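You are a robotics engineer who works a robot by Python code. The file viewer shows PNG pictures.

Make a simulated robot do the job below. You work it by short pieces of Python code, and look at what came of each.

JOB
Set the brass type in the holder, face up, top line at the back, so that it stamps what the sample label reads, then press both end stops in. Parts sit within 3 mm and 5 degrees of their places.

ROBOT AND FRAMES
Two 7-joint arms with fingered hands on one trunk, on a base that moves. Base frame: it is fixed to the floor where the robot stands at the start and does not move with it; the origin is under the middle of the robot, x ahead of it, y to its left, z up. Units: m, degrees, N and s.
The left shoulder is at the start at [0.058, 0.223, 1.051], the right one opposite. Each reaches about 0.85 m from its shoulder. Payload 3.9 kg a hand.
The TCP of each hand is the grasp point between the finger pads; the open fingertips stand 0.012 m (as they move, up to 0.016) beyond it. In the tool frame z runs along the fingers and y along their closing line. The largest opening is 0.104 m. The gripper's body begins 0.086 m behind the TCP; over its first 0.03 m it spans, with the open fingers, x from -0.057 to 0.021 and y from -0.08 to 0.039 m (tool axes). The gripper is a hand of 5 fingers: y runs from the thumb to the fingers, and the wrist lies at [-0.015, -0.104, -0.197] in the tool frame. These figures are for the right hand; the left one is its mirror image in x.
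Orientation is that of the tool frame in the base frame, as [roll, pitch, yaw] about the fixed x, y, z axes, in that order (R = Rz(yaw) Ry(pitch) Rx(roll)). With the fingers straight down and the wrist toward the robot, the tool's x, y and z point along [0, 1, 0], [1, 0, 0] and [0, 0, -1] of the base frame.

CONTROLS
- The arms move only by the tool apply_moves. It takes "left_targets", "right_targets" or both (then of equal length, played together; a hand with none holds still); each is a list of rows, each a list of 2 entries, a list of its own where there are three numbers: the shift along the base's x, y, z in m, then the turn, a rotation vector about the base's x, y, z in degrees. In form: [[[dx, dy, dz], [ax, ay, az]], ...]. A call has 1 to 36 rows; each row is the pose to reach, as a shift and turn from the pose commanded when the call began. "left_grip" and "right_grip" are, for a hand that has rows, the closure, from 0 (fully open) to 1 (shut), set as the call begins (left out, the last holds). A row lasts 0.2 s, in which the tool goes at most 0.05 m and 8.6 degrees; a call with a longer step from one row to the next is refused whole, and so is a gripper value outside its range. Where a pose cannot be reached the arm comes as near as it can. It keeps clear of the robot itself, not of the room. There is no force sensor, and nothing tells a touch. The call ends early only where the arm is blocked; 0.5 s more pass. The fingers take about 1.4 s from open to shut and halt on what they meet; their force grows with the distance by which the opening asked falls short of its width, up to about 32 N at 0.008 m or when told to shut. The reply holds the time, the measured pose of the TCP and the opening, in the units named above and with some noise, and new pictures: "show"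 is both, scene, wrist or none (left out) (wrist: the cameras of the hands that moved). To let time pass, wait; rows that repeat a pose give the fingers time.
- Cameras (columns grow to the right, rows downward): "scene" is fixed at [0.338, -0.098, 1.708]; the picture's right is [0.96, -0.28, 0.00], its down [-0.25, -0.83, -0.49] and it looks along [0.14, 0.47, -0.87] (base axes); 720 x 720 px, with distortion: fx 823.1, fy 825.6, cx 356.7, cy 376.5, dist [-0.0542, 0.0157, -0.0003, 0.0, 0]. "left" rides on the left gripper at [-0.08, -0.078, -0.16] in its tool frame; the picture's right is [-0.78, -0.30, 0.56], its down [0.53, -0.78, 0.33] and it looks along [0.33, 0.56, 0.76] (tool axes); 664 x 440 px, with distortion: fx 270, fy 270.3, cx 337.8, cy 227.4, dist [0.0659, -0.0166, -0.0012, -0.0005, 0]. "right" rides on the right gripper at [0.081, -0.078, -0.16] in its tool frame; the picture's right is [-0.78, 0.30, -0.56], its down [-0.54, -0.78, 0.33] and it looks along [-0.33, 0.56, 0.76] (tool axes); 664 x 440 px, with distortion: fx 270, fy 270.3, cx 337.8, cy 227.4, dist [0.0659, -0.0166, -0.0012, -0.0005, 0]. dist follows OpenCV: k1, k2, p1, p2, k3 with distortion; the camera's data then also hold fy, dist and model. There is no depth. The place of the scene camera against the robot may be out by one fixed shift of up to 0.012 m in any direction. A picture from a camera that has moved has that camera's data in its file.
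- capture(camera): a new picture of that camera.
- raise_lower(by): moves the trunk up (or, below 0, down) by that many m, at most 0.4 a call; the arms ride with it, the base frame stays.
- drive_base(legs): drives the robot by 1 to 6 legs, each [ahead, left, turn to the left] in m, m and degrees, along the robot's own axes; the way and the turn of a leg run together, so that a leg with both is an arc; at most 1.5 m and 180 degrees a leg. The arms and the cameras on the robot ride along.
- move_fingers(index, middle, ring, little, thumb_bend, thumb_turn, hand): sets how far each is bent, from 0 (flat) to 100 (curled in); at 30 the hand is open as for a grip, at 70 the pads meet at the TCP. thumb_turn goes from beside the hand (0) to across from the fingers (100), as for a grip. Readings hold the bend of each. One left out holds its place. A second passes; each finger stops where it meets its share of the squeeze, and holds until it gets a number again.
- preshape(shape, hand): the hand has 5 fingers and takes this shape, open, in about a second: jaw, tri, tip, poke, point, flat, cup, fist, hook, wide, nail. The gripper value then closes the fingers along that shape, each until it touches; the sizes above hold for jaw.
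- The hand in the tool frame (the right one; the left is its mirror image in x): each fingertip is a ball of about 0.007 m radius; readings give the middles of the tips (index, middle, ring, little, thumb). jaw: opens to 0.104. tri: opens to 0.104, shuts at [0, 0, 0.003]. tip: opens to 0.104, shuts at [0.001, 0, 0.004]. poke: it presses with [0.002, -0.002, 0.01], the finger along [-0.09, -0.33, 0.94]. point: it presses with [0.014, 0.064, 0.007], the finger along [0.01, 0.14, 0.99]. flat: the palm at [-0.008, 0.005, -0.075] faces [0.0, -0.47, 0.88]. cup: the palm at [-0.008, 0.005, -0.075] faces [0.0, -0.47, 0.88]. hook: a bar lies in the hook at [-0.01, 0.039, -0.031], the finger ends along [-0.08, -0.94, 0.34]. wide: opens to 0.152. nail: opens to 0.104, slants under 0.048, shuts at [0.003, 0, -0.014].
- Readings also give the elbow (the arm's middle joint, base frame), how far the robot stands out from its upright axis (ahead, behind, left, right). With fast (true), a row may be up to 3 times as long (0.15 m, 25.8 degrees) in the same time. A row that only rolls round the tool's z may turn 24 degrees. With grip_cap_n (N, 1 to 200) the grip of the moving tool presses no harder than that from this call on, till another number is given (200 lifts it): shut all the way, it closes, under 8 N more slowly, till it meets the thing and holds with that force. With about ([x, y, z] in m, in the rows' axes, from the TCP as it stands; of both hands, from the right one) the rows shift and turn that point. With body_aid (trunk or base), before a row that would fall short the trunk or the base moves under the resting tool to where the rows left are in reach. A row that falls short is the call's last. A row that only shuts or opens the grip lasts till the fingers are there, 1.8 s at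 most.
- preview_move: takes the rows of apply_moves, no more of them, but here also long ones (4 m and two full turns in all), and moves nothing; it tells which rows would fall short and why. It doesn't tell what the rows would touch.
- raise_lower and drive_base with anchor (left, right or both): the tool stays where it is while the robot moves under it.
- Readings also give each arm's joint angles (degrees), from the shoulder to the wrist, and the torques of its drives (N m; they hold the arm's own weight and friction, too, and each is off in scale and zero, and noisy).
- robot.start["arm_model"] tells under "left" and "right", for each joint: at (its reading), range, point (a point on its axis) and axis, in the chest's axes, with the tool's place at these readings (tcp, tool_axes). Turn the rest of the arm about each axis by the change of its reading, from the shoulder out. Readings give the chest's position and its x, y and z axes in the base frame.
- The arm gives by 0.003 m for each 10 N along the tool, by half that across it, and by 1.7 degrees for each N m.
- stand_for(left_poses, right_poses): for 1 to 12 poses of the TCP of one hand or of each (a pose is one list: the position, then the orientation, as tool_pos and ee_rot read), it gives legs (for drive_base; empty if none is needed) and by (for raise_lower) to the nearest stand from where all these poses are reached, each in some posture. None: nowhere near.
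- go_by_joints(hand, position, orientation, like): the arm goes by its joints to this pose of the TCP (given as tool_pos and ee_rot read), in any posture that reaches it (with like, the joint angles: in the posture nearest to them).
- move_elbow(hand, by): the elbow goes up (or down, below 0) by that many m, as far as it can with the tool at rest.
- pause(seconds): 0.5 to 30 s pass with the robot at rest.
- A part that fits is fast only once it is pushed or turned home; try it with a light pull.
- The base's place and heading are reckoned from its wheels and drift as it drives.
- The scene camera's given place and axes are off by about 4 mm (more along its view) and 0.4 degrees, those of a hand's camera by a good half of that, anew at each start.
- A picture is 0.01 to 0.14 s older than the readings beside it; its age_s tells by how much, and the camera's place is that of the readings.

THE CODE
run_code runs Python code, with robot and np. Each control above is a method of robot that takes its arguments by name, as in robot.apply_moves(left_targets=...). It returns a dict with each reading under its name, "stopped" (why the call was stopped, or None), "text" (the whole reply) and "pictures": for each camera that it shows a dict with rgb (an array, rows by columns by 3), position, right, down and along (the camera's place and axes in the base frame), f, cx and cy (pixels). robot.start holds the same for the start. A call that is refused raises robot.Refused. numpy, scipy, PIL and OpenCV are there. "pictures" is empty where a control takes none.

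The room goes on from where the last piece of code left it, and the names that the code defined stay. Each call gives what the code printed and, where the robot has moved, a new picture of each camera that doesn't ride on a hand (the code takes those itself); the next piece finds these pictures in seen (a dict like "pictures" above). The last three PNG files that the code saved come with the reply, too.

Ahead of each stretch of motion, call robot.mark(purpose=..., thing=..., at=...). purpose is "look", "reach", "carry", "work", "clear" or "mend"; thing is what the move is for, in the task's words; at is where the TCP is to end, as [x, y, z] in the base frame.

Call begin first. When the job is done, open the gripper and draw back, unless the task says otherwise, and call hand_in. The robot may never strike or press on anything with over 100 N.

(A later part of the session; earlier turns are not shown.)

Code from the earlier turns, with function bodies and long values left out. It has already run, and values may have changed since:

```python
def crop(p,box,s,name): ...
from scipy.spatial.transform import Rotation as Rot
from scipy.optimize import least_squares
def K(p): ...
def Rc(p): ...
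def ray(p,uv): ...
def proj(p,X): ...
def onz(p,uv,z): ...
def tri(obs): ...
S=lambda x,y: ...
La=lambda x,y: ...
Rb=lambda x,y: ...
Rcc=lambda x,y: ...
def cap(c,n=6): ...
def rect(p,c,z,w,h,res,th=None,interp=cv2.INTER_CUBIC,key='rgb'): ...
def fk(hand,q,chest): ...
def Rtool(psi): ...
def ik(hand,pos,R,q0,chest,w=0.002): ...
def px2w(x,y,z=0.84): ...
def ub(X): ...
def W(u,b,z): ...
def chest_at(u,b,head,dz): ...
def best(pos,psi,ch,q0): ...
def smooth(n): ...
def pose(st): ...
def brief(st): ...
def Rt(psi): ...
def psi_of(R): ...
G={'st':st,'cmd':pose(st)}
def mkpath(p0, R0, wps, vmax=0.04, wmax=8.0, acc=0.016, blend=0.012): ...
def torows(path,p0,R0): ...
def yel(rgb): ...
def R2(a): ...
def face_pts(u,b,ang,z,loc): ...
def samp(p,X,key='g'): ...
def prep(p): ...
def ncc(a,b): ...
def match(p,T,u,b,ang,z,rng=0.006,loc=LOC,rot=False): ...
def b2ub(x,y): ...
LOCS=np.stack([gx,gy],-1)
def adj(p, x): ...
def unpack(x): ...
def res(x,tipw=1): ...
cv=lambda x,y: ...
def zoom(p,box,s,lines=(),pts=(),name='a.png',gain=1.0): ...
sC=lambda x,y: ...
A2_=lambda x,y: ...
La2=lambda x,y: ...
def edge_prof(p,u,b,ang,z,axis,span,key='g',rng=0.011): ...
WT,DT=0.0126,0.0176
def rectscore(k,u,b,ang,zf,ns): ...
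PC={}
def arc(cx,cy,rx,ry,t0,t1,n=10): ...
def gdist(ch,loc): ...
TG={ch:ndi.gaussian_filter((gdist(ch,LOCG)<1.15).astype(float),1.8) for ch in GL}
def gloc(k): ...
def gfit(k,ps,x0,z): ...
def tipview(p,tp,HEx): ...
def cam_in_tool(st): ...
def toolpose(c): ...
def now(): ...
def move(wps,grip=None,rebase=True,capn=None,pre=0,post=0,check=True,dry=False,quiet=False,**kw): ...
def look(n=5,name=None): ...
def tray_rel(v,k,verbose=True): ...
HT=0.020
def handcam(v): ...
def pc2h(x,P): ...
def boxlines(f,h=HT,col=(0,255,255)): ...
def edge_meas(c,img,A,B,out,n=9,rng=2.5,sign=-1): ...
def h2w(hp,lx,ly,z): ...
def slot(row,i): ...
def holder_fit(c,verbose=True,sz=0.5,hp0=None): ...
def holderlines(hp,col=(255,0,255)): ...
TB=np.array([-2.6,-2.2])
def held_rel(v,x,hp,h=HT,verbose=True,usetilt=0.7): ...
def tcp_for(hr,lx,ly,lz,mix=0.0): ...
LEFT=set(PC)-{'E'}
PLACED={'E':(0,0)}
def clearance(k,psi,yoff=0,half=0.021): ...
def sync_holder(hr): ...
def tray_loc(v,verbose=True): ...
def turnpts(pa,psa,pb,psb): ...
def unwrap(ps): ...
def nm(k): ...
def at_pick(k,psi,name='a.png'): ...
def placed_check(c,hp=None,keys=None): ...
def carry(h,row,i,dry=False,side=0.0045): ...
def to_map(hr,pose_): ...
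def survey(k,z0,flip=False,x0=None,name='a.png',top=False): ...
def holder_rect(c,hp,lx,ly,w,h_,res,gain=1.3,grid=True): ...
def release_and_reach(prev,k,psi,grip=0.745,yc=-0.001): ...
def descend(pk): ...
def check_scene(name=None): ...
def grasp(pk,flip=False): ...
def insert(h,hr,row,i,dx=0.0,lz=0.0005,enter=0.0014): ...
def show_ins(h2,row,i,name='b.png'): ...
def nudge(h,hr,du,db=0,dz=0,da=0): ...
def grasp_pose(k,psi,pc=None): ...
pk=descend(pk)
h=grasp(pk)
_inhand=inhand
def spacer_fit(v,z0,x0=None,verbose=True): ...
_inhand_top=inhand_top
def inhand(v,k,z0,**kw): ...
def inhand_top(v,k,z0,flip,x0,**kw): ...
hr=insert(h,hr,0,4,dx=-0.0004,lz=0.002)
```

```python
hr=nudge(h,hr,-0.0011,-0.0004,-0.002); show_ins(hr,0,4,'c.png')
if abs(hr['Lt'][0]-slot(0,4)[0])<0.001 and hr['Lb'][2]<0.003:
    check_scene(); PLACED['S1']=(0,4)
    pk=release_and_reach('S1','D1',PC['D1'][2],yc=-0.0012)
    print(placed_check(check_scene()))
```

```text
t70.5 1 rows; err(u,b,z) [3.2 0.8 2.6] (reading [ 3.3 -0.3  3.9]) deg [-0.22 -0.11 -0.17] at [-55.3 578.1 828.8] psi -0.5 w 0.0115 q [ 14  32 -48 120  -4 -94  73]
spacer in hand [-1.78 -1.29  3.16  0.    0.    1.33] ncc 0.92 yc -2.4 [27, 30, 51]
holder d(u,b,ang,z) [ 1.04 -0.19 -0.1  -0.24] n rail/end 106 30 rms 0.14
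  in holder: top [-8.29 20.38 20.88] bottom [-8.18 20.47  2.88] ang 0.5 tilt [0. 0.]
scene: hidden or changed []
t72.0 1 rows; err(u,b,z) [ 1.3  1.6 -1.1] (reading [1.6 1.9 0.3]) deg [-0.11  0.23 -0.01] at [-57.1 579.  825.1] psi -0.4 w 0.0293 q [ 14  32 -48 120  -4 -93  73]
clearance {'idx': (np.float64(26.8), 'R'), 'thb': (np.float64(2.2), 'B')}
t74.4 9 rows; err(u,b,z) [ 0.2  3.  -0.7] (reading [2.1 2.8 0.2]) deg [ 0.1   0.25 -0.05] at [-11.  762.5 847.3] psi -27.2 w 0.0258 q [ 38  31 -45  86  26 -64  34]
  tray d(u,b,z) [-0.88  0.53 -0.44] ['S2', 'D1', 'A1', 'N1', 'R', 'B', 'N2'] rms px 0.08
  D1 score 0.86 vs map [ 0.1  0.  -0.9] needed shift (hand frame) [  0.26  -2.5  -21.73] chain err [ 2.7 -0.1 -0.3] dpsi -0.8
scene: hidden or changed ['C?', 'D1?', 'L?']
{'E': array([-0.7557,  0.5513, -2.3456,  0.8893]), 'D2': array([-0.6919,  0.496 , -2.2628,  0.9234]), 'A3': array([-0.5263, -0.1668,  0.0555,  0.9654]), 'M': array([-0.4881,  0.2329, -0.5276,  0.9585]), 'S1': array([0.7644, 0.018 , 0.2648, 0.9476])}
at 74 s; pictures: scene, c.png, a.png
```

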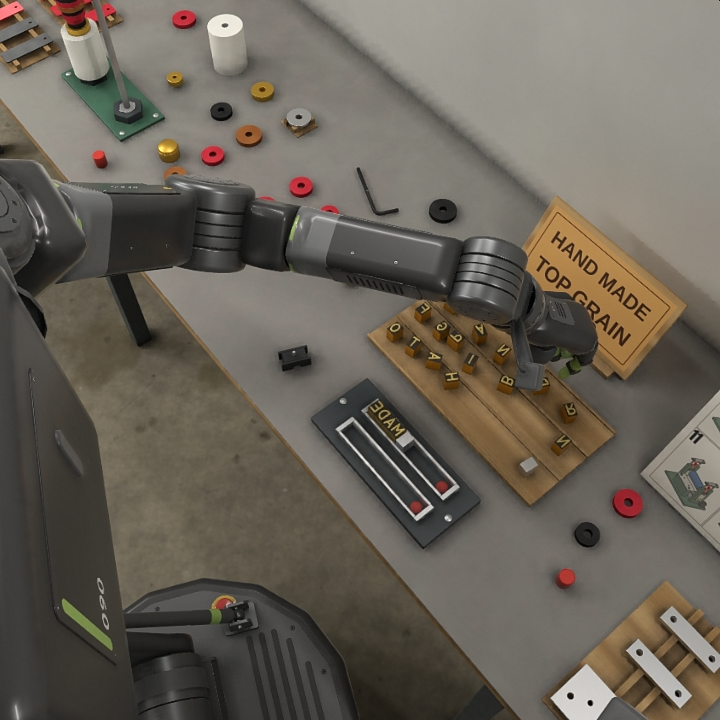

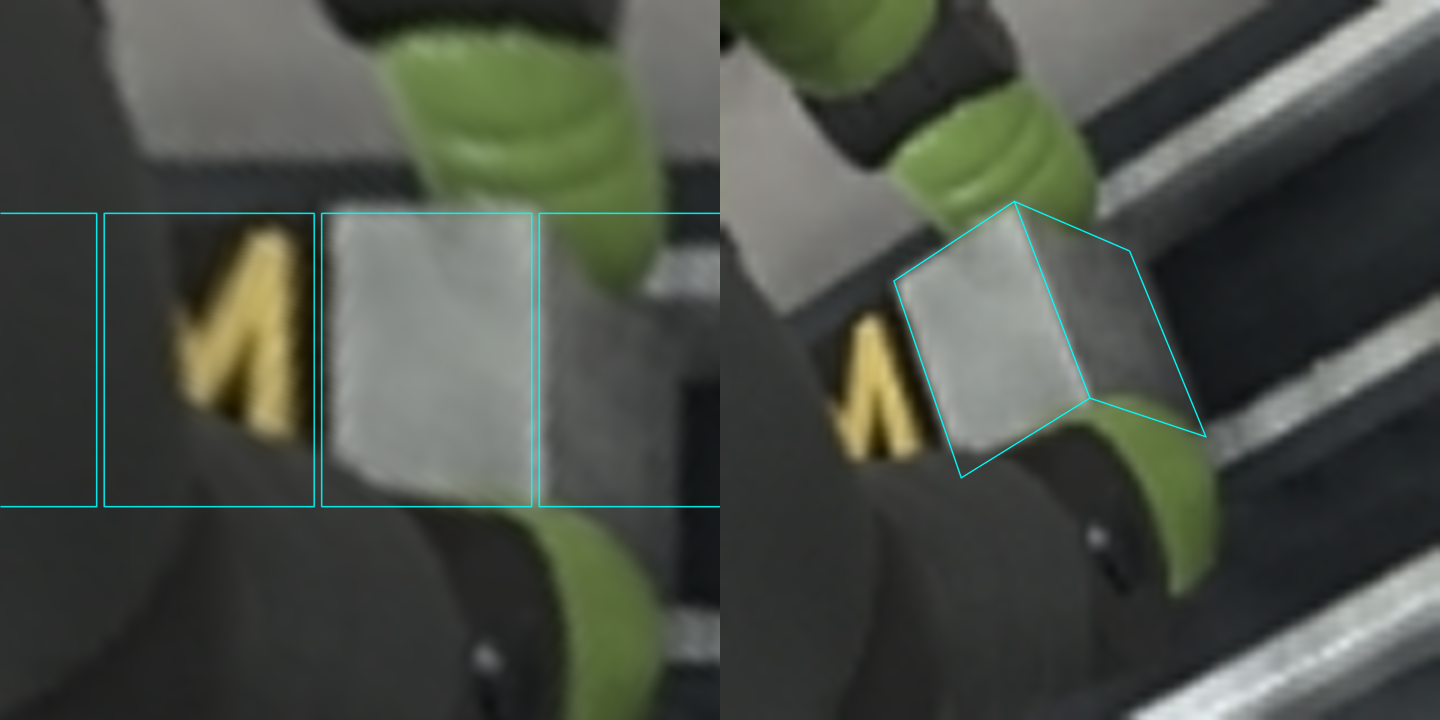

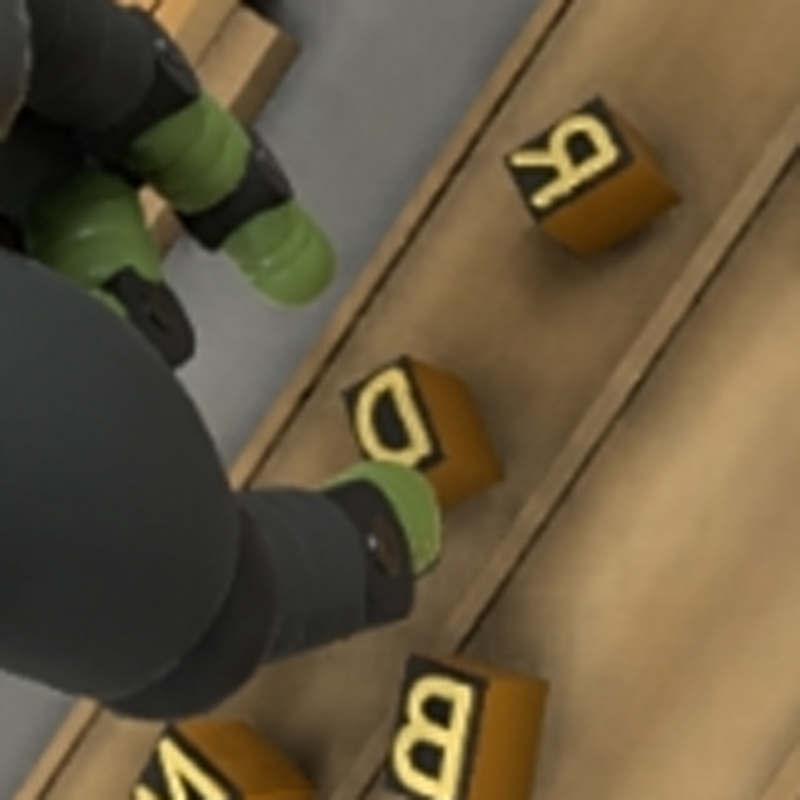

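```python
def cycle(pk,row,i,flip=False,side=0.006,dx=-0.001):
    pk=descend(pk); h=grasp(pk,flip); hr=carry(h,row,i,side=side); G['hr']=hr
    assert hr['sc']>0.8 and 0.010<hr['Lb'][2]<0.018 and abs(hr['ang'])<5 and hr['Lb'][0]-slot(row,i)[0]>0.0008
    lzmin=(h['z0']-(0.3 if h['k'][0]=='S' else 2.5))/1e3
    hr=insert(h,hr,row,i,dx=dx,lz=max(lzmin,0)-0.0003,enter=0.0022); return h,hr
def insert(h,hr,row,i,dx=0.0,lz=0.0005,enter=0.0014):
    sl=slot(row,i)+[dx,0]; f=lambda *a:to_map(hr,tcp_for(hr,*a))
    move([(*f(sl[0]+enter+0.0004,sl[1],0.011),0.004),(*f(sl[0]+enter-0.0005,sl[1],0.006),0.004),(*f(sl[0],sl[1],lz+0.002,0.4),0.003),(*f(sl[0],sl[1],lz,0.4),0.003)],blend=0.002,rebase=False)
    h2=survey(h['k'],h['z0'],flip=h['flip'],x0=hr['x'],top=True,name=None); print('  slot',(slot(row,i)*1e3).round(2))
    show_ins(h2,row,i); return h2
YOFF=0.0015; pk=at_pick('D1',pk['psi'],name=None); YOFF=0.0008
h,hr=cycle(pk,0,5,dx=-0.0006)
```

```text
tray d(u,b,z) [-0.88  0.53 -0.44] ['S2', 'D1', 'A1', 'N1', 'R', 'B', 'N2'] rms px 0.08
  D1 score 0.86 vs map [ 0.1  0.  -0.8] needed shift (hand frame) [  0.26  -1.8  -21.73] chain err [-0. -0.  0.] dpsi -0.8
t75.4 3 rows; err(u,b,z) [-0.9 -1.5  0.1] (reading [-0.  -1.5  1.6]) deg [-0.    0.22 -0.06] at [-11.7 758.7 826.1] psi -27.3 w 0.0258 q [ 36  30 -45  84  25 -62  34]
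  tray d(u,b,z) [-0.08 -0.71 -0.65] ['S2', 'D1', 'A1', 'N1', 'R', 'N2'] rms px 0.12
  D1 score 0.92 vs map [ 0.1 -0.  -0.6] needed shift (hand frame) [ 0.46  0.36 -0.77] chain err [-1.   0.5  0.8] dpsi -0.5
t76.8 1 rows; err(u,b,z) [-0.4 -0.7 -0.7] (reading [ 0.5 -0.6  0.9]) deg [ 0.02 -0.02  0.02] at [-12.  758.7 826.1] psi -27.2 w 0.0131 q [ 36  30 -45  85  25 -62  34]
D1 in hand [-1.4   0.63  1.24 -4.48 -3.26  1.55] bottom [ -0.24  -0.92 -18.66] ncc 0.95 yc -0.5 edges [12, 11, 12]
  tips [0.0001, 0.0137, 0.0045] [0.0008, -0.0147, 0.0031]
t79.2 10 rows; err(u,b,z) [-0.1 -1.1 -0.1] (reading [-0.5 -2.6  0.8]) deg [ 0.02 -0.15 -0.22] at [-38.5 575.  843.2] psi -1.3 w 0.0133 q [ 17  29 -50 121  -4 -97  72]
D1 in hand [-1.24  0.58  1.25 -5.06 -5.26  3.22] bottom [  0.64  -1.13 -18.59] ncc 0.93 yc -0.5 edges [12, 12, 10]
holder d(u,b,ang,z) [ 0.16  0.35 -0.15  0.05] n rail/end 113 31 rms 0.13
  in holder: top [ 9.94 18.52 33.08] bottom [10.7  17.97 13.1 ] ang 1.6 tilt [-1.7 -2.1]
t80.7 6 rows; err(u,b,z) [-0.8  1.6  0.5] (reading [-0.   0.3  2.1]) deg [0.02 0.05 0.3 ] at [-46.5 578.  830.3] psi -2.5 w 0.0133 q [ 16  31 -49 120  -4 -94  72]
D1 top in hand [-0.89  0.22  1.33  0.    0.    1.46] ncc 0.87 yc -0.5
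holder d(u,b,ang,z) [-0.59  1.03 -0.05  0.21] n rail/end 107 31 rms 0.14
  in holder: top [ 3.08 20.54 20.09] bottom [ 3.08 20.57  0.09] ang -1.4 tilt [0. 0.]
  slot [ 4.05 20.  ]
at 81 s; pictures: scene, a.png, b.png
```

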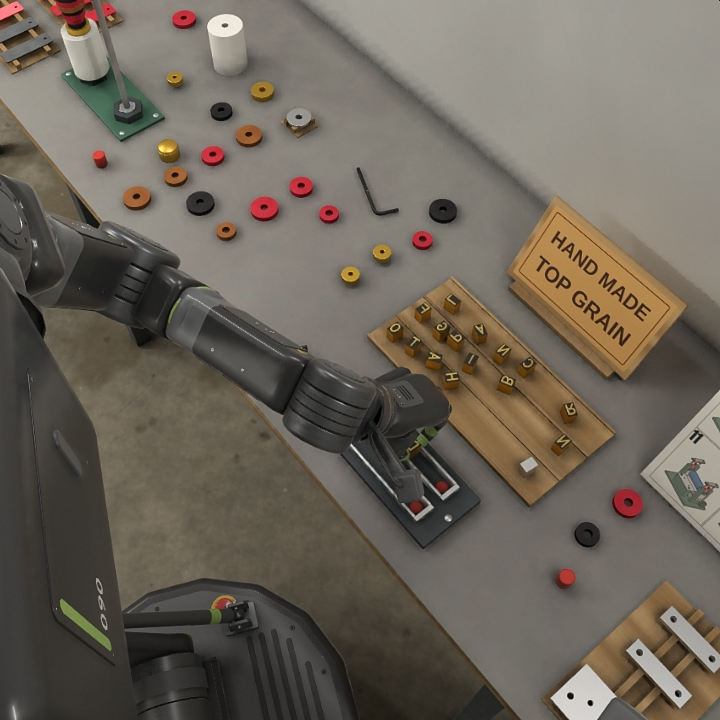

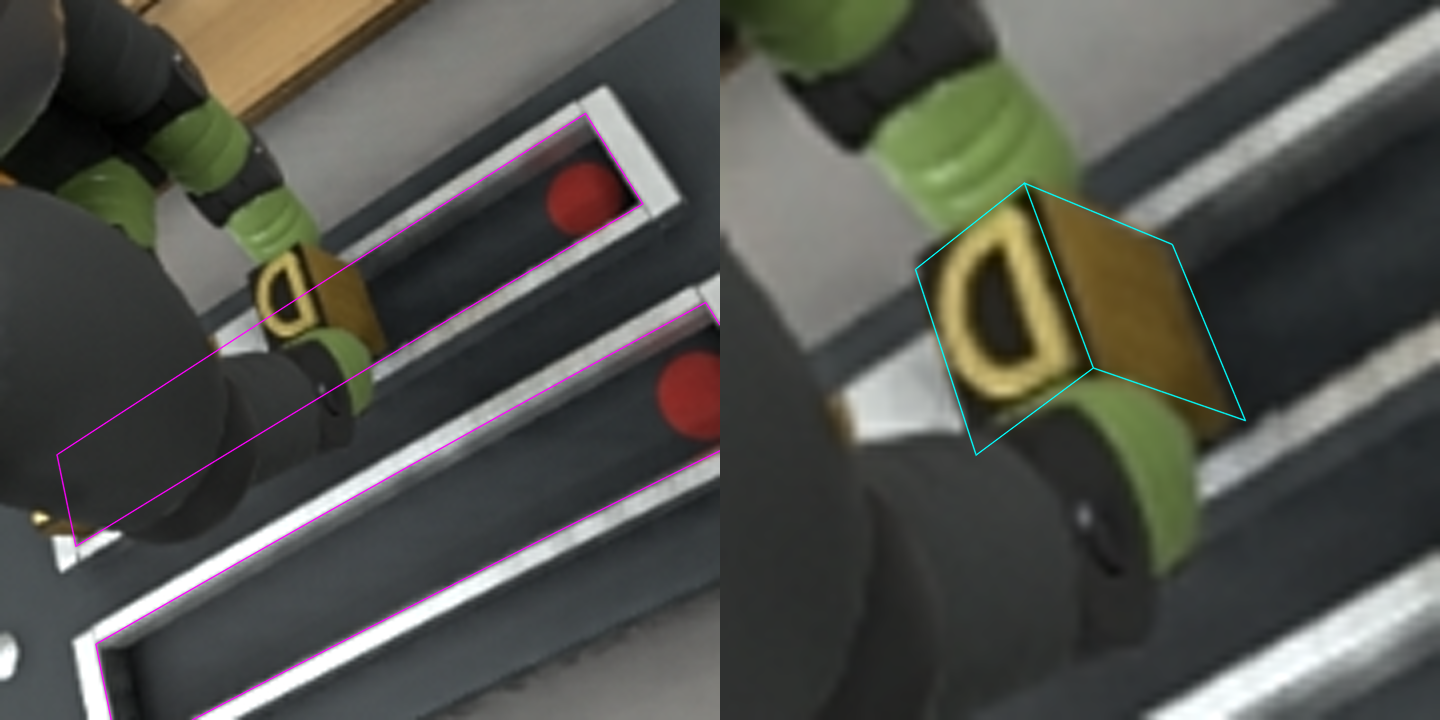

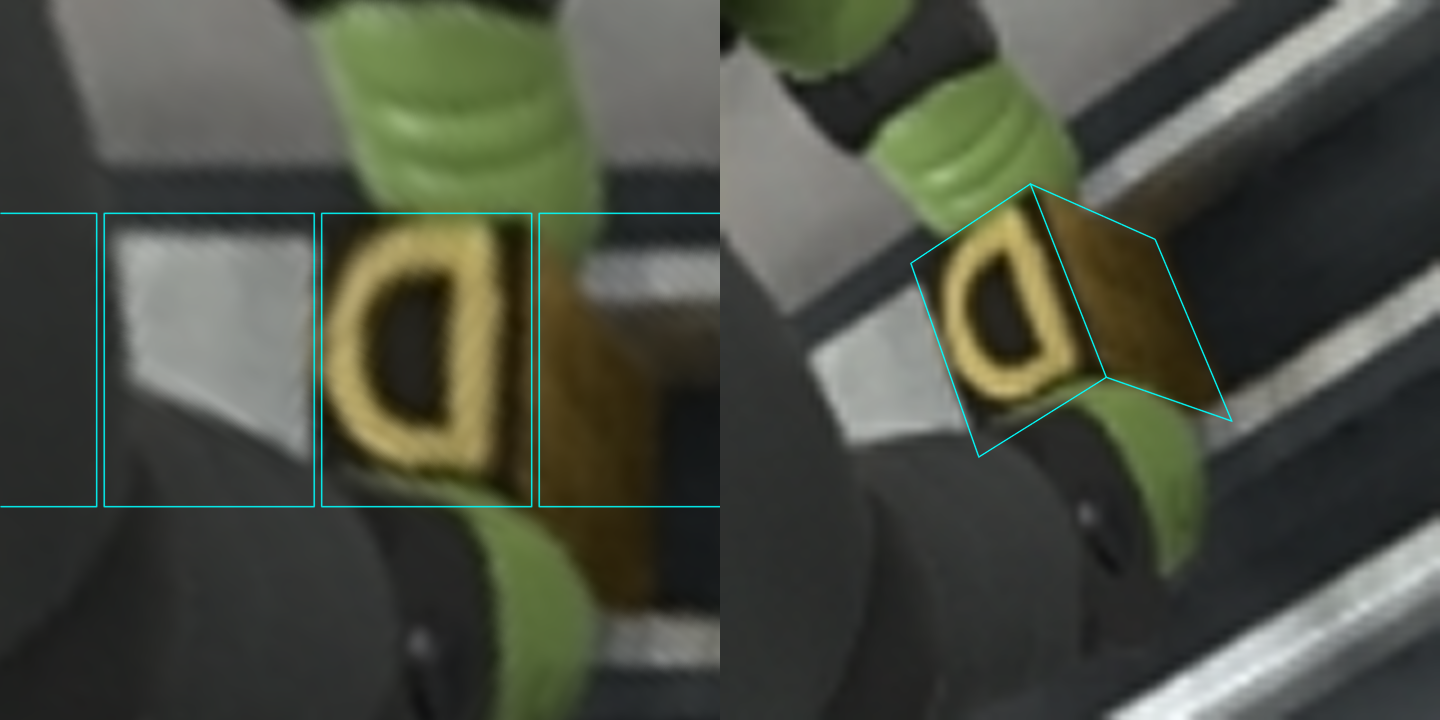

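```python
def _inhand(v,k,z0,flip=False,show=None,x0=None,sz=0.4,verbose=True):
    c=handcam(v); ch=k[0]; h=HT
    ft=np.array(v['st']['left_fingertips'])[[0,4]]; yc=ft[:,1].mean()*1e3
    loc=gloc(k); T=TG[ch][::-1,::-1] if flip else TG[ch]
    m=(loc[...,1]>-0.0068)&~((loc[...,1]<-0.0055)&(loc[...,0]>0.002)); P3=np.c_[loc[m],np.full(m.sum(),0.001)]; Tm=T[m]; Tm=(Tm-Tm.mean())/Tm.std()
    def gres(x):
        a=samp(c,pc2h(x,P3)); a=(a-a.mean())/a.std(); return (a-Tm)/np.sqrt(len(a))
    cand=[np.array([dx,yc+dy,z0,TB[0],TB[1],rz]) for dx in np.arange(-4,4.1,.8) for dy in np.arange(-3,3.1,.75) for rz in (-6,0,6)]
    x=min(cand,key=lambda x:(gres(x)**2).sum())
    a=v['rgbf']; O=(a[...,0]-a[...,2])/(a[...,0]+a[...,2]+25)*100
    w,d=WT/2,DT/2
    E_=[((w,-d*.75,-h),(w,d*.8,-h),(0,0,-1),O),((w,d,-h*.3),(w,d,-h*.9),(0,1,0),O),((w,-d*.6,0),(w,d*.8,0),(0,0,1),O)]
    EM=[]
    for it in range(4):
        def f(x):
            r=list(gres(x)*30)+[(x[2]-z0)/sz,(x[3]-TB[0])/2,(x[4]-TB[1])/2,x[5]/0.7]
            for (A,B,_,_),(uv,nr,g) in zip(E_,EM):
                t=np.linspace(0,1,len(uv))[:,None]; r+=list((proj(c,pc2h(x,np.array(A)+(np.array(B)-A)*t))-uv)@nr/0.5*(g>4))
            return np.array(r)
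        o=least_squares(f,x,x_scale=[1,1,1,5,5,5],jac=lambda x:np.array([(f(x+e)-f(x-e))/(2*e.sum()) for e in np.diag([.05,.05,.05,.3,.3,.3])]).T,max_nfev=15); x=o.x
        Rr=Rot.from_rotvec(x[3:6],degrees=True).as_matrix()
        EM=[edge_meas(c,im,pc2h(x,A),pc2h(x,B),Rr@np.array(out,float),rng=3.5 if it==0 else 2) for A,B,out,im in E_]
    sc=1-(gres(x)**2).sum()/2
    if verbose: print(k,'in hand',x.round(2),'bottom',(pc2h(x,[0,0,-h])*1e3).round(2),'ncc',round(sc,2),'yc',round(yc,1),'edges',[int(np.median(e[2])) for e in EM])
    G['im']=zoom(c,(310,240,390,320),9,lines=boxlines(lambda P:pc2h(x,P),h),name=None,gain=1.4)
    return x,sc
TB=np.array([-3.2,-2.7])
keep=set(LEFT)
for order in (['N2','A2','H','N1','I','A1','R','G','S2','P','O','T'],['N2','A1','H','N1','I','A2','R','G','S2','P','O','T']):
    LEFT=set(keep)
    for k in order: print(k,[(a,float(b[0]),b[1]) for a,b in clearance(k,PC[k][2],YOFF).items()],end='; '); LEFT.discard(k)
    print()
LEFT=keep
check_scene(); PLACED['D1']=(0,5)
pk=release_and_reach('D1','N2',PC['N2'][2],yc=0)
print(placed_check(check_scene()))
```

```text
N2 [('idx', 11.9, 'R'), ('thb', 10.0, 'S2')]; A2 [('idx', 5.0, 'I'), ('thb', -4.7, 'T')]; H [('idx', 3.8, 'I'), ('thb', 34.6, 'I')]; N1 [('idx', 22.5, 'C'), ('thb', 8.8, 'I')]; I [('idx', 5.1, 'A1'), ('thb', 33.0, 'P')]; A1 [('idx', 21.7, 'P'), ('thb', 16.2, 'L')]; R [('idx', 62.3, 'S2'), ('thb', 41.6, 'C')]; G [('idx', 8.4, 'L'), ('thb', 0.6, 'T')]; S2 [('idx', 86.4, 'B'), ('thb', 103.7, 'B')]; P [('idx', 45.2, 'B'), ('thb', 19.0, 'F')]; O [('idx', 7.1, 'F'), ('thb', 22.4, 'T')]; T [('idx', 15.1, 'F'), ('thb', 54.2, 'F')]; 
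N2 [('idx', 11.9, 'R'), ('thb', 10.0, 'S2')]; A1 [('idx', 5.1, 'N1'), ('thb', 16.2, 'L')]; H [('idx', 3.8, 'I'), ('thb', 15.8, 'A2')]; N1 [('idx', 22.5, 'C'), ('thb', 8.8, 'I')]; I [('idx', 13.2, 'P'), ('thb', 23.6, 'A2')]; A2 [('idx', 20.3, 'P'), ('thb', -4.7, 'T')]; R [('idx', 62.3, 'S2'), ('thb', 41.6, 'C')]; G [('idx', 8.4, 'L'), ('thb', 0.6, 'T')]; S2 [('idx', 86.4, 'B'), ('thb', 103.7, 'B')]; P [('idx', 45.2, 'B'), ('thb', 19.0, 'F')]; O [('idx', 7.1, 'F'), ('thb', 22.4, 'T')]; T [('idx', 15.1, 'F'), ('thb', 54.2, 'F')]; 
scene: hidden or changed []
t82.3 1 rows; err(u,b,z) [0.9 0.5 0.8] (reading [1.2 1.2 0.7]) deg [-0.01  0.07  0.31] at [-44.7 576.9 830.5] psi -2.5 w 0.0286 q [ 16  31 -49 120  -4 -94  72]
clearance {'idx': (np.float64(11.9), 'R'), 'thb': (np.float64(10.0), 'S2')}
t84.5 9 rows; err(u,b,z) [ 1.2 -0.9  0.2] (reading [-1.4  0.2  0.6]) deg [-0.08  0.02 -0.12] at [ 62.5 722.  848.2] psi 0.1 w 0.0286 q [ 38  14 -47  83   2 -85  65]
  tray d(u,b,z) [ 1.68 -0.52 -0.87] ['S2', 'H', 'A2', 'N2'] rms px 0.17
  N2 score 0.93 vs map [ 0.1 -0.2  0.4] needed shift (hand frame) [  0.51   0.25 -23.04] chain err [-0.5  0.3  1. ] dpsi 0.5
scene: hidden or changed ['A2?', 'B?', 'C?', 'H?', 'I?', 'N1?', 'N2?', 'O?', 'P?', 'R?', 'T?']
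{'E': array([-0.8269,  0.5666, -2.0605,  0.8449]), 'D2': array([-0.9085,  0.4749, -1.1789,  0.9106]), 'A3': array([-0.9921,  0.0993, -1.443 ,  0.9671]), 'M': array([-0.9561,  0.3029, -1.5075,  0.966 ]), 'S1': array([-1.0384,  0.5102, -0.7251,  0.9454]), 'D1': array([-0.7835,  0.6707, -0.7423,  0.8786])}
at 85 s; pictures: scene, a.png
```

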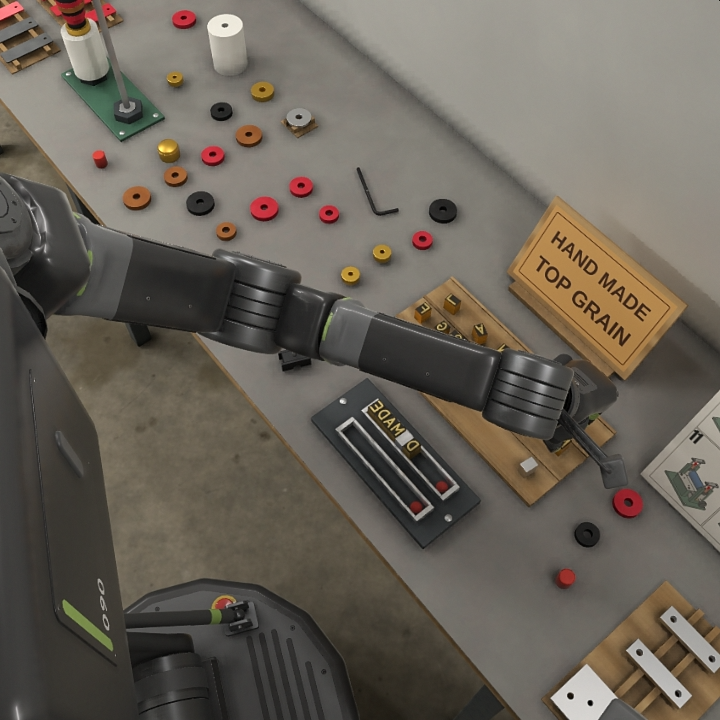

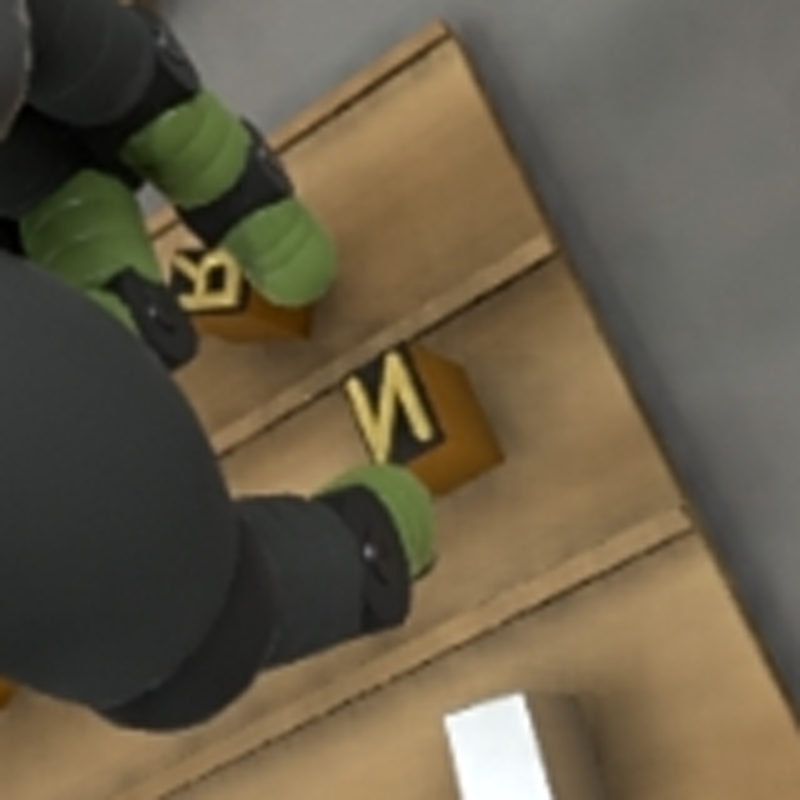

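```python
U0=-0.0618
h,hr=cycle(pk,0,6,dx=-0.0002)
```

```text
t85.6 3 rows; err(u,b,z) [ 1.8  1.9 -1.6] (reading [ 1.2  0.1 -2.4]) deg [ 0.01 -0.03 -0.13] at [ 63.1 724.7 824.4] psi 0.1 w 0.0286 q [ 37  13 -48  80   1 -82  66]
  tray d(u,b,z) [ 1.04  1.56 -0.24] ['S2', 'H', 'N2'] rms px 0.24
  N2 score 0.93 vs map [ 0.1 -0.   0.2] needed shift (hand frame) [-0.74 -0.22  1.37] chain err [ 0.6 -0.5 -1.4] dpsi 0.3
t87.2 1 rows; err(u,b,z) [ 1.3  1.4 -0.4] (reading [ 0.8 -0.5 -1.2]) deg [-0.01 -0.03  0.01] at [ 63.4 724.5 824.2] psi 0.1 w 0.0152 q [ 37  13 -48  80   1 -82  66]
N2 in hand [-2.32  0.67  3.39 -2.33 -3.17  0.67] bottom [ -1.21  -0.13 -16.56] ncc 0.95 yc 0.3 edges [13, 10, 11]
  tips [0.0, 0.0147, 0.0032] [0.0004, -0.0141, 0.0028]
t89.6 10 rows; err(u,b,z) [-0.8 -0.6 -0.4] (reading [1.5 0.  0.6]) deg [-0.07 -0.19  0.4 ] at [-25.8 575.6 840.7] psi 0.2 w 0.0151 q [ 18  27 -50 118  -5 -98  74]
N2 in hand [-2.23  0.85  3.41 -3.65 -4.61  1.1 ] bottom [ -0.62  -0.4  -16.49] ncc 0.94 yc 0.3 edges [11, 11, 8]
holder d(u,b,ang,z) [ 0.13 -0.69 -0.08  0.1 ] n rail/end 114 32 rms 0.16
  in holder: top [21.64 20.31 32.74] bottom [22.15 20.25 12.74] ang 0.9 tilt [-0.3 -1.3]
t90.9 5 rows; err(u,b,z) [ 1.1 -0.1  0.4] (reading [ 0.1  0.9 -0.2]) deg [ 0.08  0.18 -0.15] at [-30.6 575.9 828.9] psi -0.8 w 0.0157 q [ 17  28 -51 118  -5 -96  74]
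N2 top in hand [-2.15  0.83  3.47  0.    0.    0.01] ncc 0.9 yc 0.1
holder d(u,b,ang,z) [ 0.83 -0.22 -0.12  0.27] n rail/end 105 31 rms 0.16
  in holder: top [16.29 20.22 20.85] bottom [16.29 20.22  0.85] ang -1.1 tilt [0. 0.]
  slot [16.5 20. ]
at 91 s; pictures: scene, a.png, b.png
```

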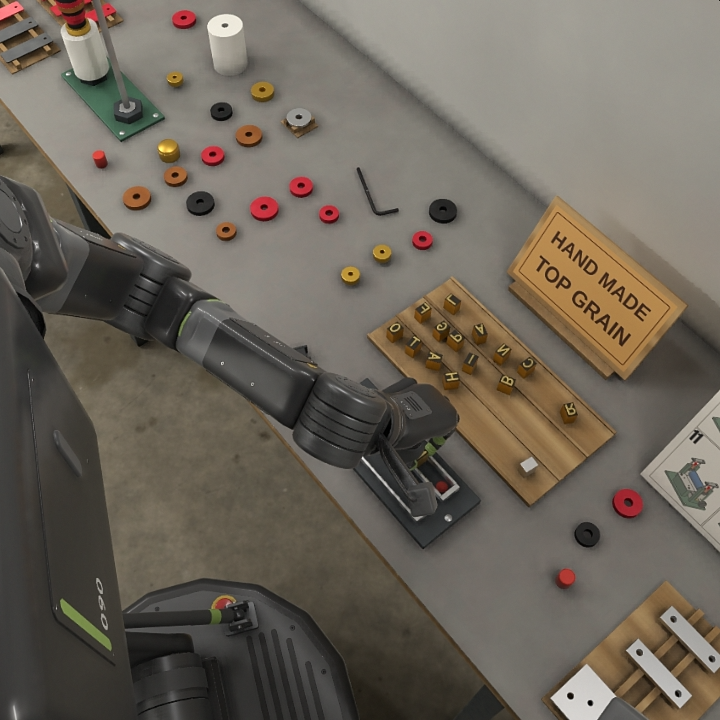

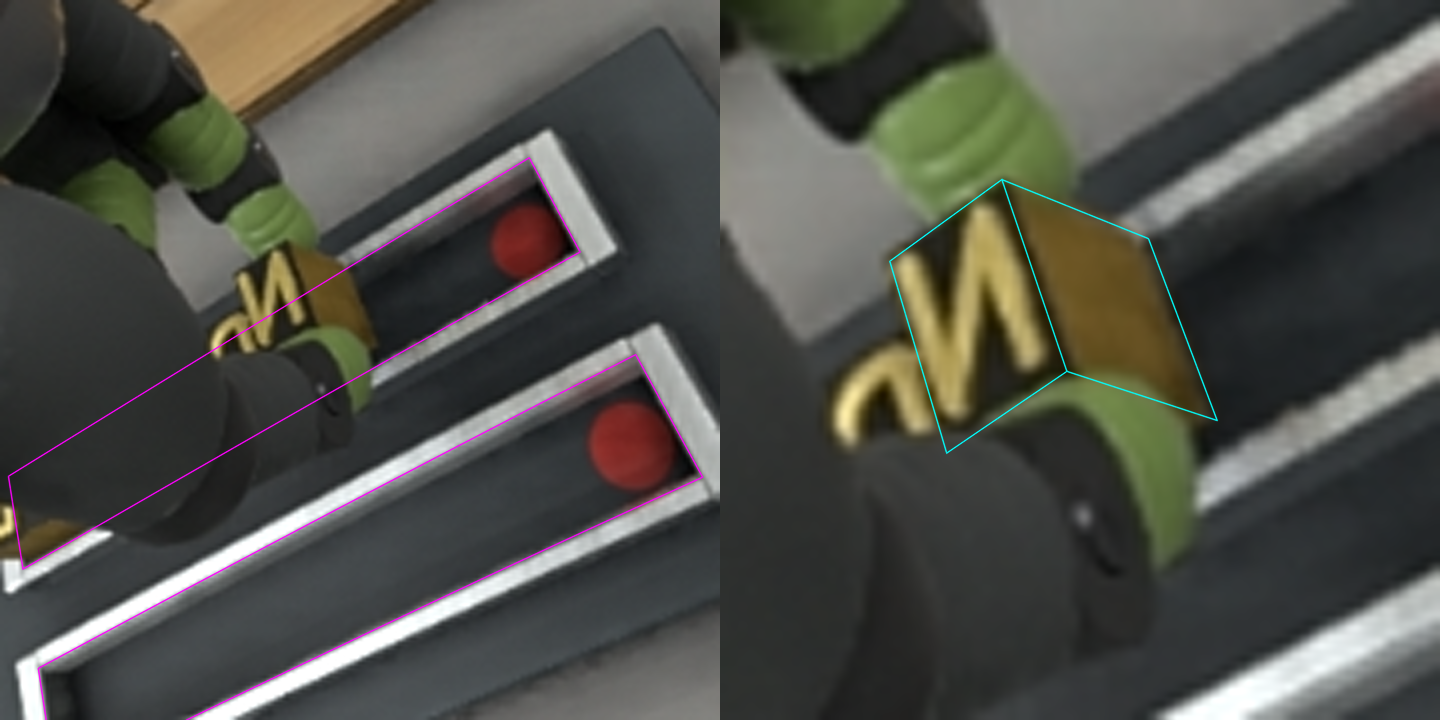

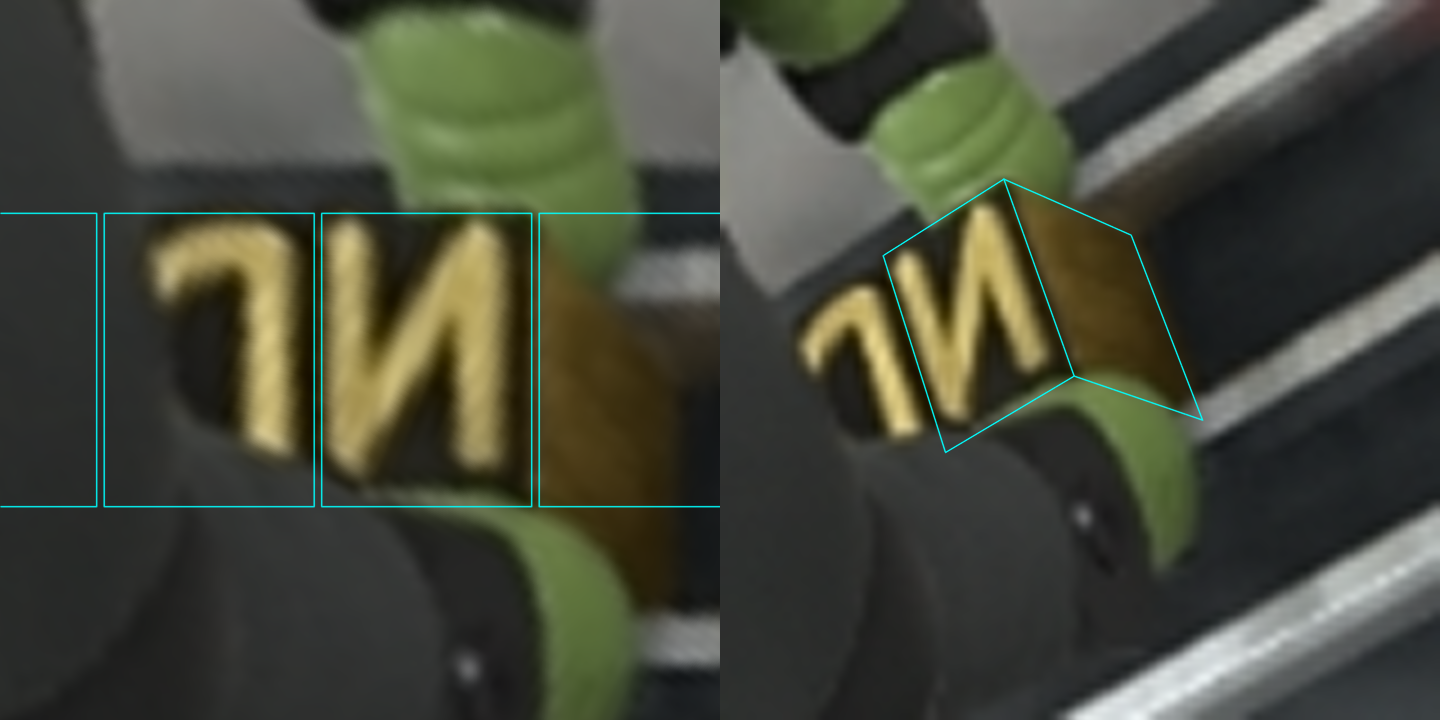

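```python
check_scene(); PLACED['N2']=(0,6)
XOFF=0.0022; YOFF=0.001; ZG=0.8268
pk=release_and_reach('N2','A2',PC['A2'][2],grip=0.785,yc=0.0003)
print(G['st']['left_fingertips'][0],G['st']['left_fingertips'][4])
print(placed_check(check_scene()))
```

```text
scene: hidden or changed []
t91.9 1 rows; err(u,b,z) [ 0.2  0.6 -0.1] (reading [ 0.2 -0.3 -0.4]) deg [ 0.09  0.21 -0.07] at [-31.4 576.6 828.4] psi -0.7 w 0.0205 q [ 17  28 -51 118  -5 -96  74]
clearance {'idx': (np.float64(4.8), 'I'), 'thb': (np.float64(-4.5), 'T')}
t94.8 11 rows; err(u,b,z) [0.4 0.4 0.5] (reading [ 1.4 -0.3 -0.3]) deg [ 0.16 -0.49 -0.19] at [-119.7  678.1  848.5] psi -55.1 w 0.0229 q [ 28  59 -48 106  54 -46   7]
  tray d(u,b,z) [-0.54  0.39 -0.25] ['O', 'S2', 'T', 'F', 'H'] rms px 0.15
  A2 score 0.8 vs map [ 0.  -0.1  1.4] needed shift (hand frame) [ -0.27  -0.88 -21.9 ] chain err [ 0.4 -0.8  0.7] dpsi 1.6
[0.0006, 0.0186, 0.0038] [0.0001, -0.0191, 0.0027]
scene: hidden or changed ['F?', 'G?', 'L?', 'P?', 'T?']
{'E': array([-0.3101,  0.5376, -2.1391,  0.8869]), 'D2': array([-0.2883,  0.4528, -1.2242,  0.9106]), 'A3': array([-0.365 ,  0.0656, -1.4428,  0.9709]), 'M': array([-0.3324,  0.2251, -1.4746,  0.9637]), 'S1': array([-0.445 ,  0.2464, -0.4888,  0.9506]), 'D1': array([-0.2623,  0.6427, -0.9819,  0.8894]), 'N2': array([ 0.034 ,  0.208 , -1.2369,  0.9215])}
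at 95 s; pictures: scene, a.png
```

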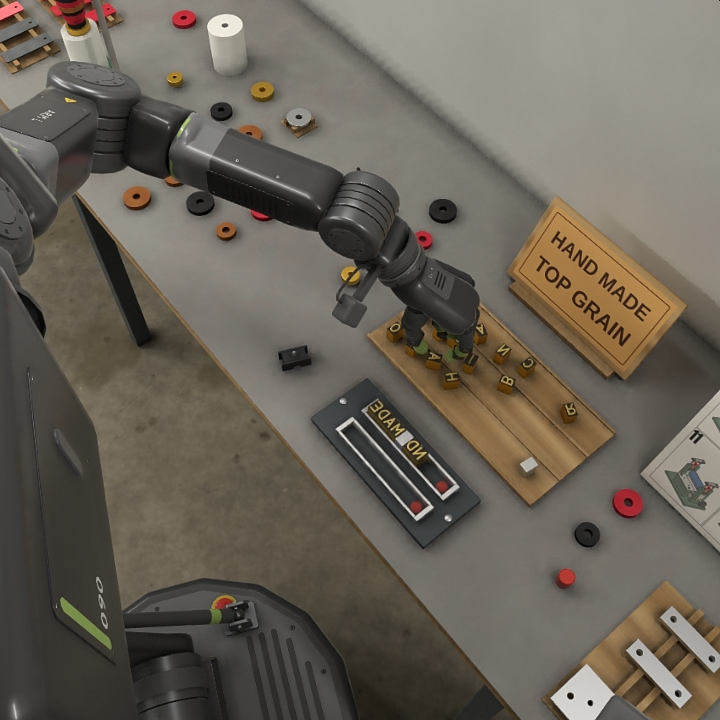

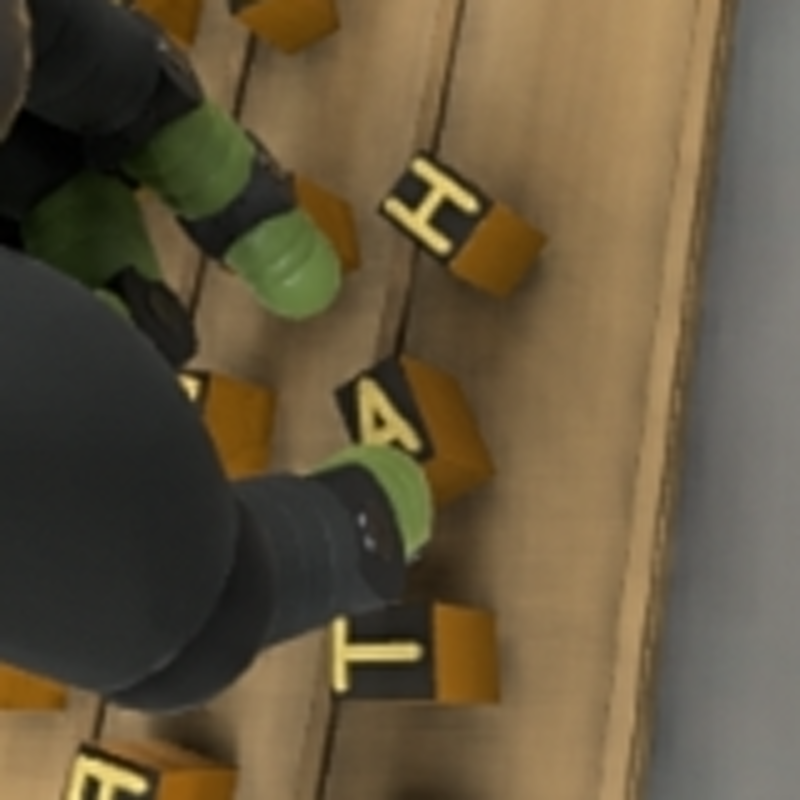

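```python
move([(pk['tg']+[0,0,0.012],pk['Rg'],0.008),(pk['tg'],pk['Rg'],0.004)],rebase=False,blend=0.004,check=False)
pk=at_pick('A2',pk['psi'],name='b.png'); check_scene()
```

```text
t96.1 5 rows; err(u,b,z) [-1.   0.6  0.1] (reading [-0.1  2.4  0.8]) deg [ 0.25  0.15 -0.12] at [-121.   678.3  826.9] psi -55.0 w 0.0229 q [ 27  57 -49 102  54 -44   5]
  tray d(u,b,z) [-0.65 -1.31 -0.8 ] ['O', 'S2', 'F', 'H', 'A2'] rms px 0.12
  A2 score 0.97 vs map [0.2 0.  0.2] needed shift (hand frame) [ 1.8  -0.71 -0.86] chain err [1.7 1.  0.9] dpsi 0.3
scene: hidden or changed ['F?', 'G?', 'I?', 'L?', 'P?', 'T?']
at 96 s; pictures: scene, b.png
```

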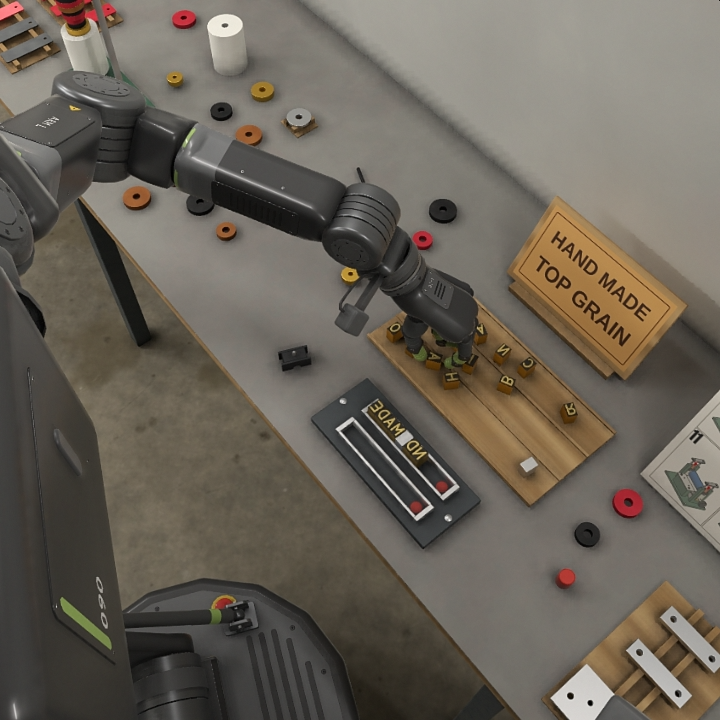

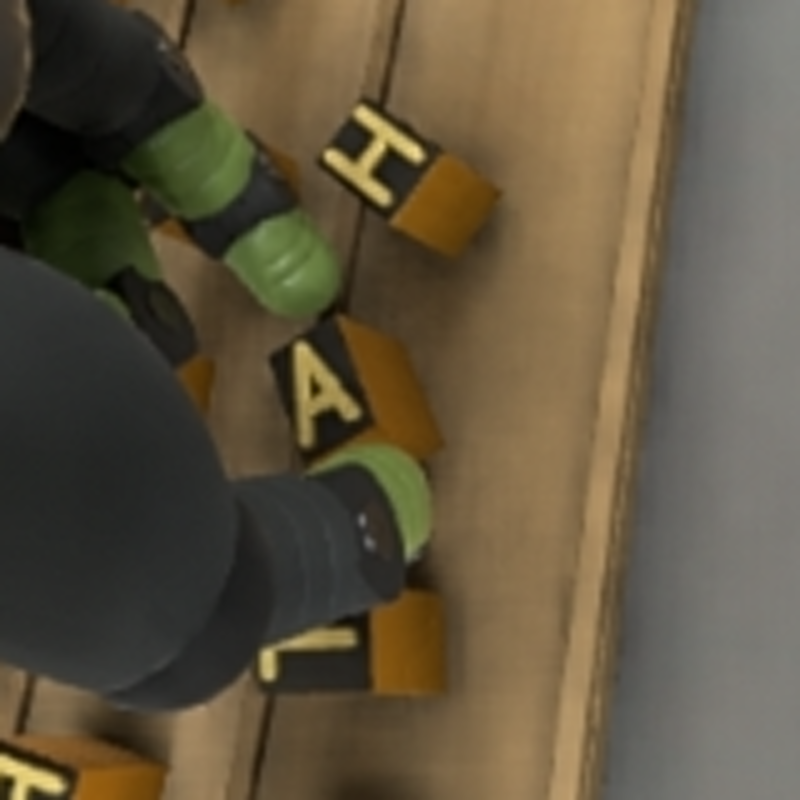

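```python
XOFF=0.0012; YOFF=0.0012; ZG=0.8262
pk=at_pick('A2',pk['psi'],name=None); pk['e'][2]=-0.002
def cycle2(pk,row,i,flip=False,side=0.006,dx=-0.0002):
    h=grasp(pk,flip); hr=carry(h,row,i,side=side); G['hr']=hr
    assert hr['sc']>0.8 and 0.010<hr['Lb'][2]<0.018 and abs(hr['ang'])<5 and hr['Lb'][0]-slot(row,i)[0]>0.0008
    lzmin=(h['z0']-(0.3 if h['k'][0]=='S' else 2.5))/1e3
    hr=insert(h,hr,row,i,dx=dx,lz=max(lzmin,0)-0.0003,enter=0.0022); return h,hr
h,hr=cycle2(pk,0,7)
YOFF=0.0008
```

```text
tray d(u,b,z) [-0.66 -1.31 -0.8 ] ['O', 'S2', 'F', 'H', 'A2'] rms px 0.12
  A2 score 0.97 vs map [0.2 0.  0.2] needed shift (hand frame) [ 0.81 -0.51 -1.46] chain err [ 0. -0. -0.] dpsi 0.4
t96.7 1 rows; err(u,b,z) [-0.4 -1.3 -0.8] (reading [ 0.8 -1.5  0.3]) deg [-0.32  0.33  0.4 ] at [-120.7  677.4  825.4] psi -54.5 w 0.0229 q [ 26  57 -49 102  54 -44   6]
t97.9 1 rows; err(u,b,z) [-0.5 -0.8 -0.9] (reading [ 0.7 -1.1  0.2]) deg [-0.29  0.32  0.38] at [-120.8  677.9  825.3] psi -54.5 w 0.0162 q [ 26  57 -49 102  54 -44   6]
A2 in hand [-1.31  0.9   1.88 -3.34 -1.47 -0.44] bottom [ -0.8   -0.27 -18.08] ncc 0.96 yc 0.3 edges [12, 9, 14]
  tips [-0.0015, 0.0146, 0.0041] [0.0003, -0.0141, 0.0038]
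t101.0 13 rows; err(u,b,z) [ 2.3  0.5 -2.7] (reading [ 0.5 -0.3 -2.7]) deg [-0.1  -0.23  0.05] at [-10.7 576.6 840. ] psi 0.9 w 0.0167 q [  20   25  -52  117   -5 -100   75]
A2 in hand [-1.4   0.59  1.9  -4.26 -3.73  0.57] bottom [ -0.1   -0.89 -18.  ] ncc 0.96 yc -0.1 edges [13, 12, 9]
holder d(u,b,ang,z) [ 1.67  0.48 -0.1  -0.85] n rail/end 113 30 rms 0.14
  in holder: top [36.   19.8  31.47] bottom [36.32 19.61 11.47] ang 1.2 tilt [-0.7 -0.7]
t102.3 5 rows; err(u,b,z) [ 0.3 -1.1  1.3] (reading [ 0.8 -1.5  2.3]) deg [ 0.1  -0.    0.09] at [-19.  575.4 830.4] psi -0.0 w 0.0172 q [ 19  26 -53 117  -5 -97  75]
A2 top in hand [-1.41  1.33  1.9   0.    0.    0.02] ncc 0.98 yc 0.9
holder d(u,b,ang,z) [ 0.37  0.25 -0.11 -0.45] n rail/end 105 31 rms 0.15
  in holder: top [29.   19.6  21.46] bottom [29.04 19.67  1.46] ang -0.3 tilt [0. 0.]
  slot [29.55 20.  ]
at 102 s; pictures: scene, a.png, b.png
```

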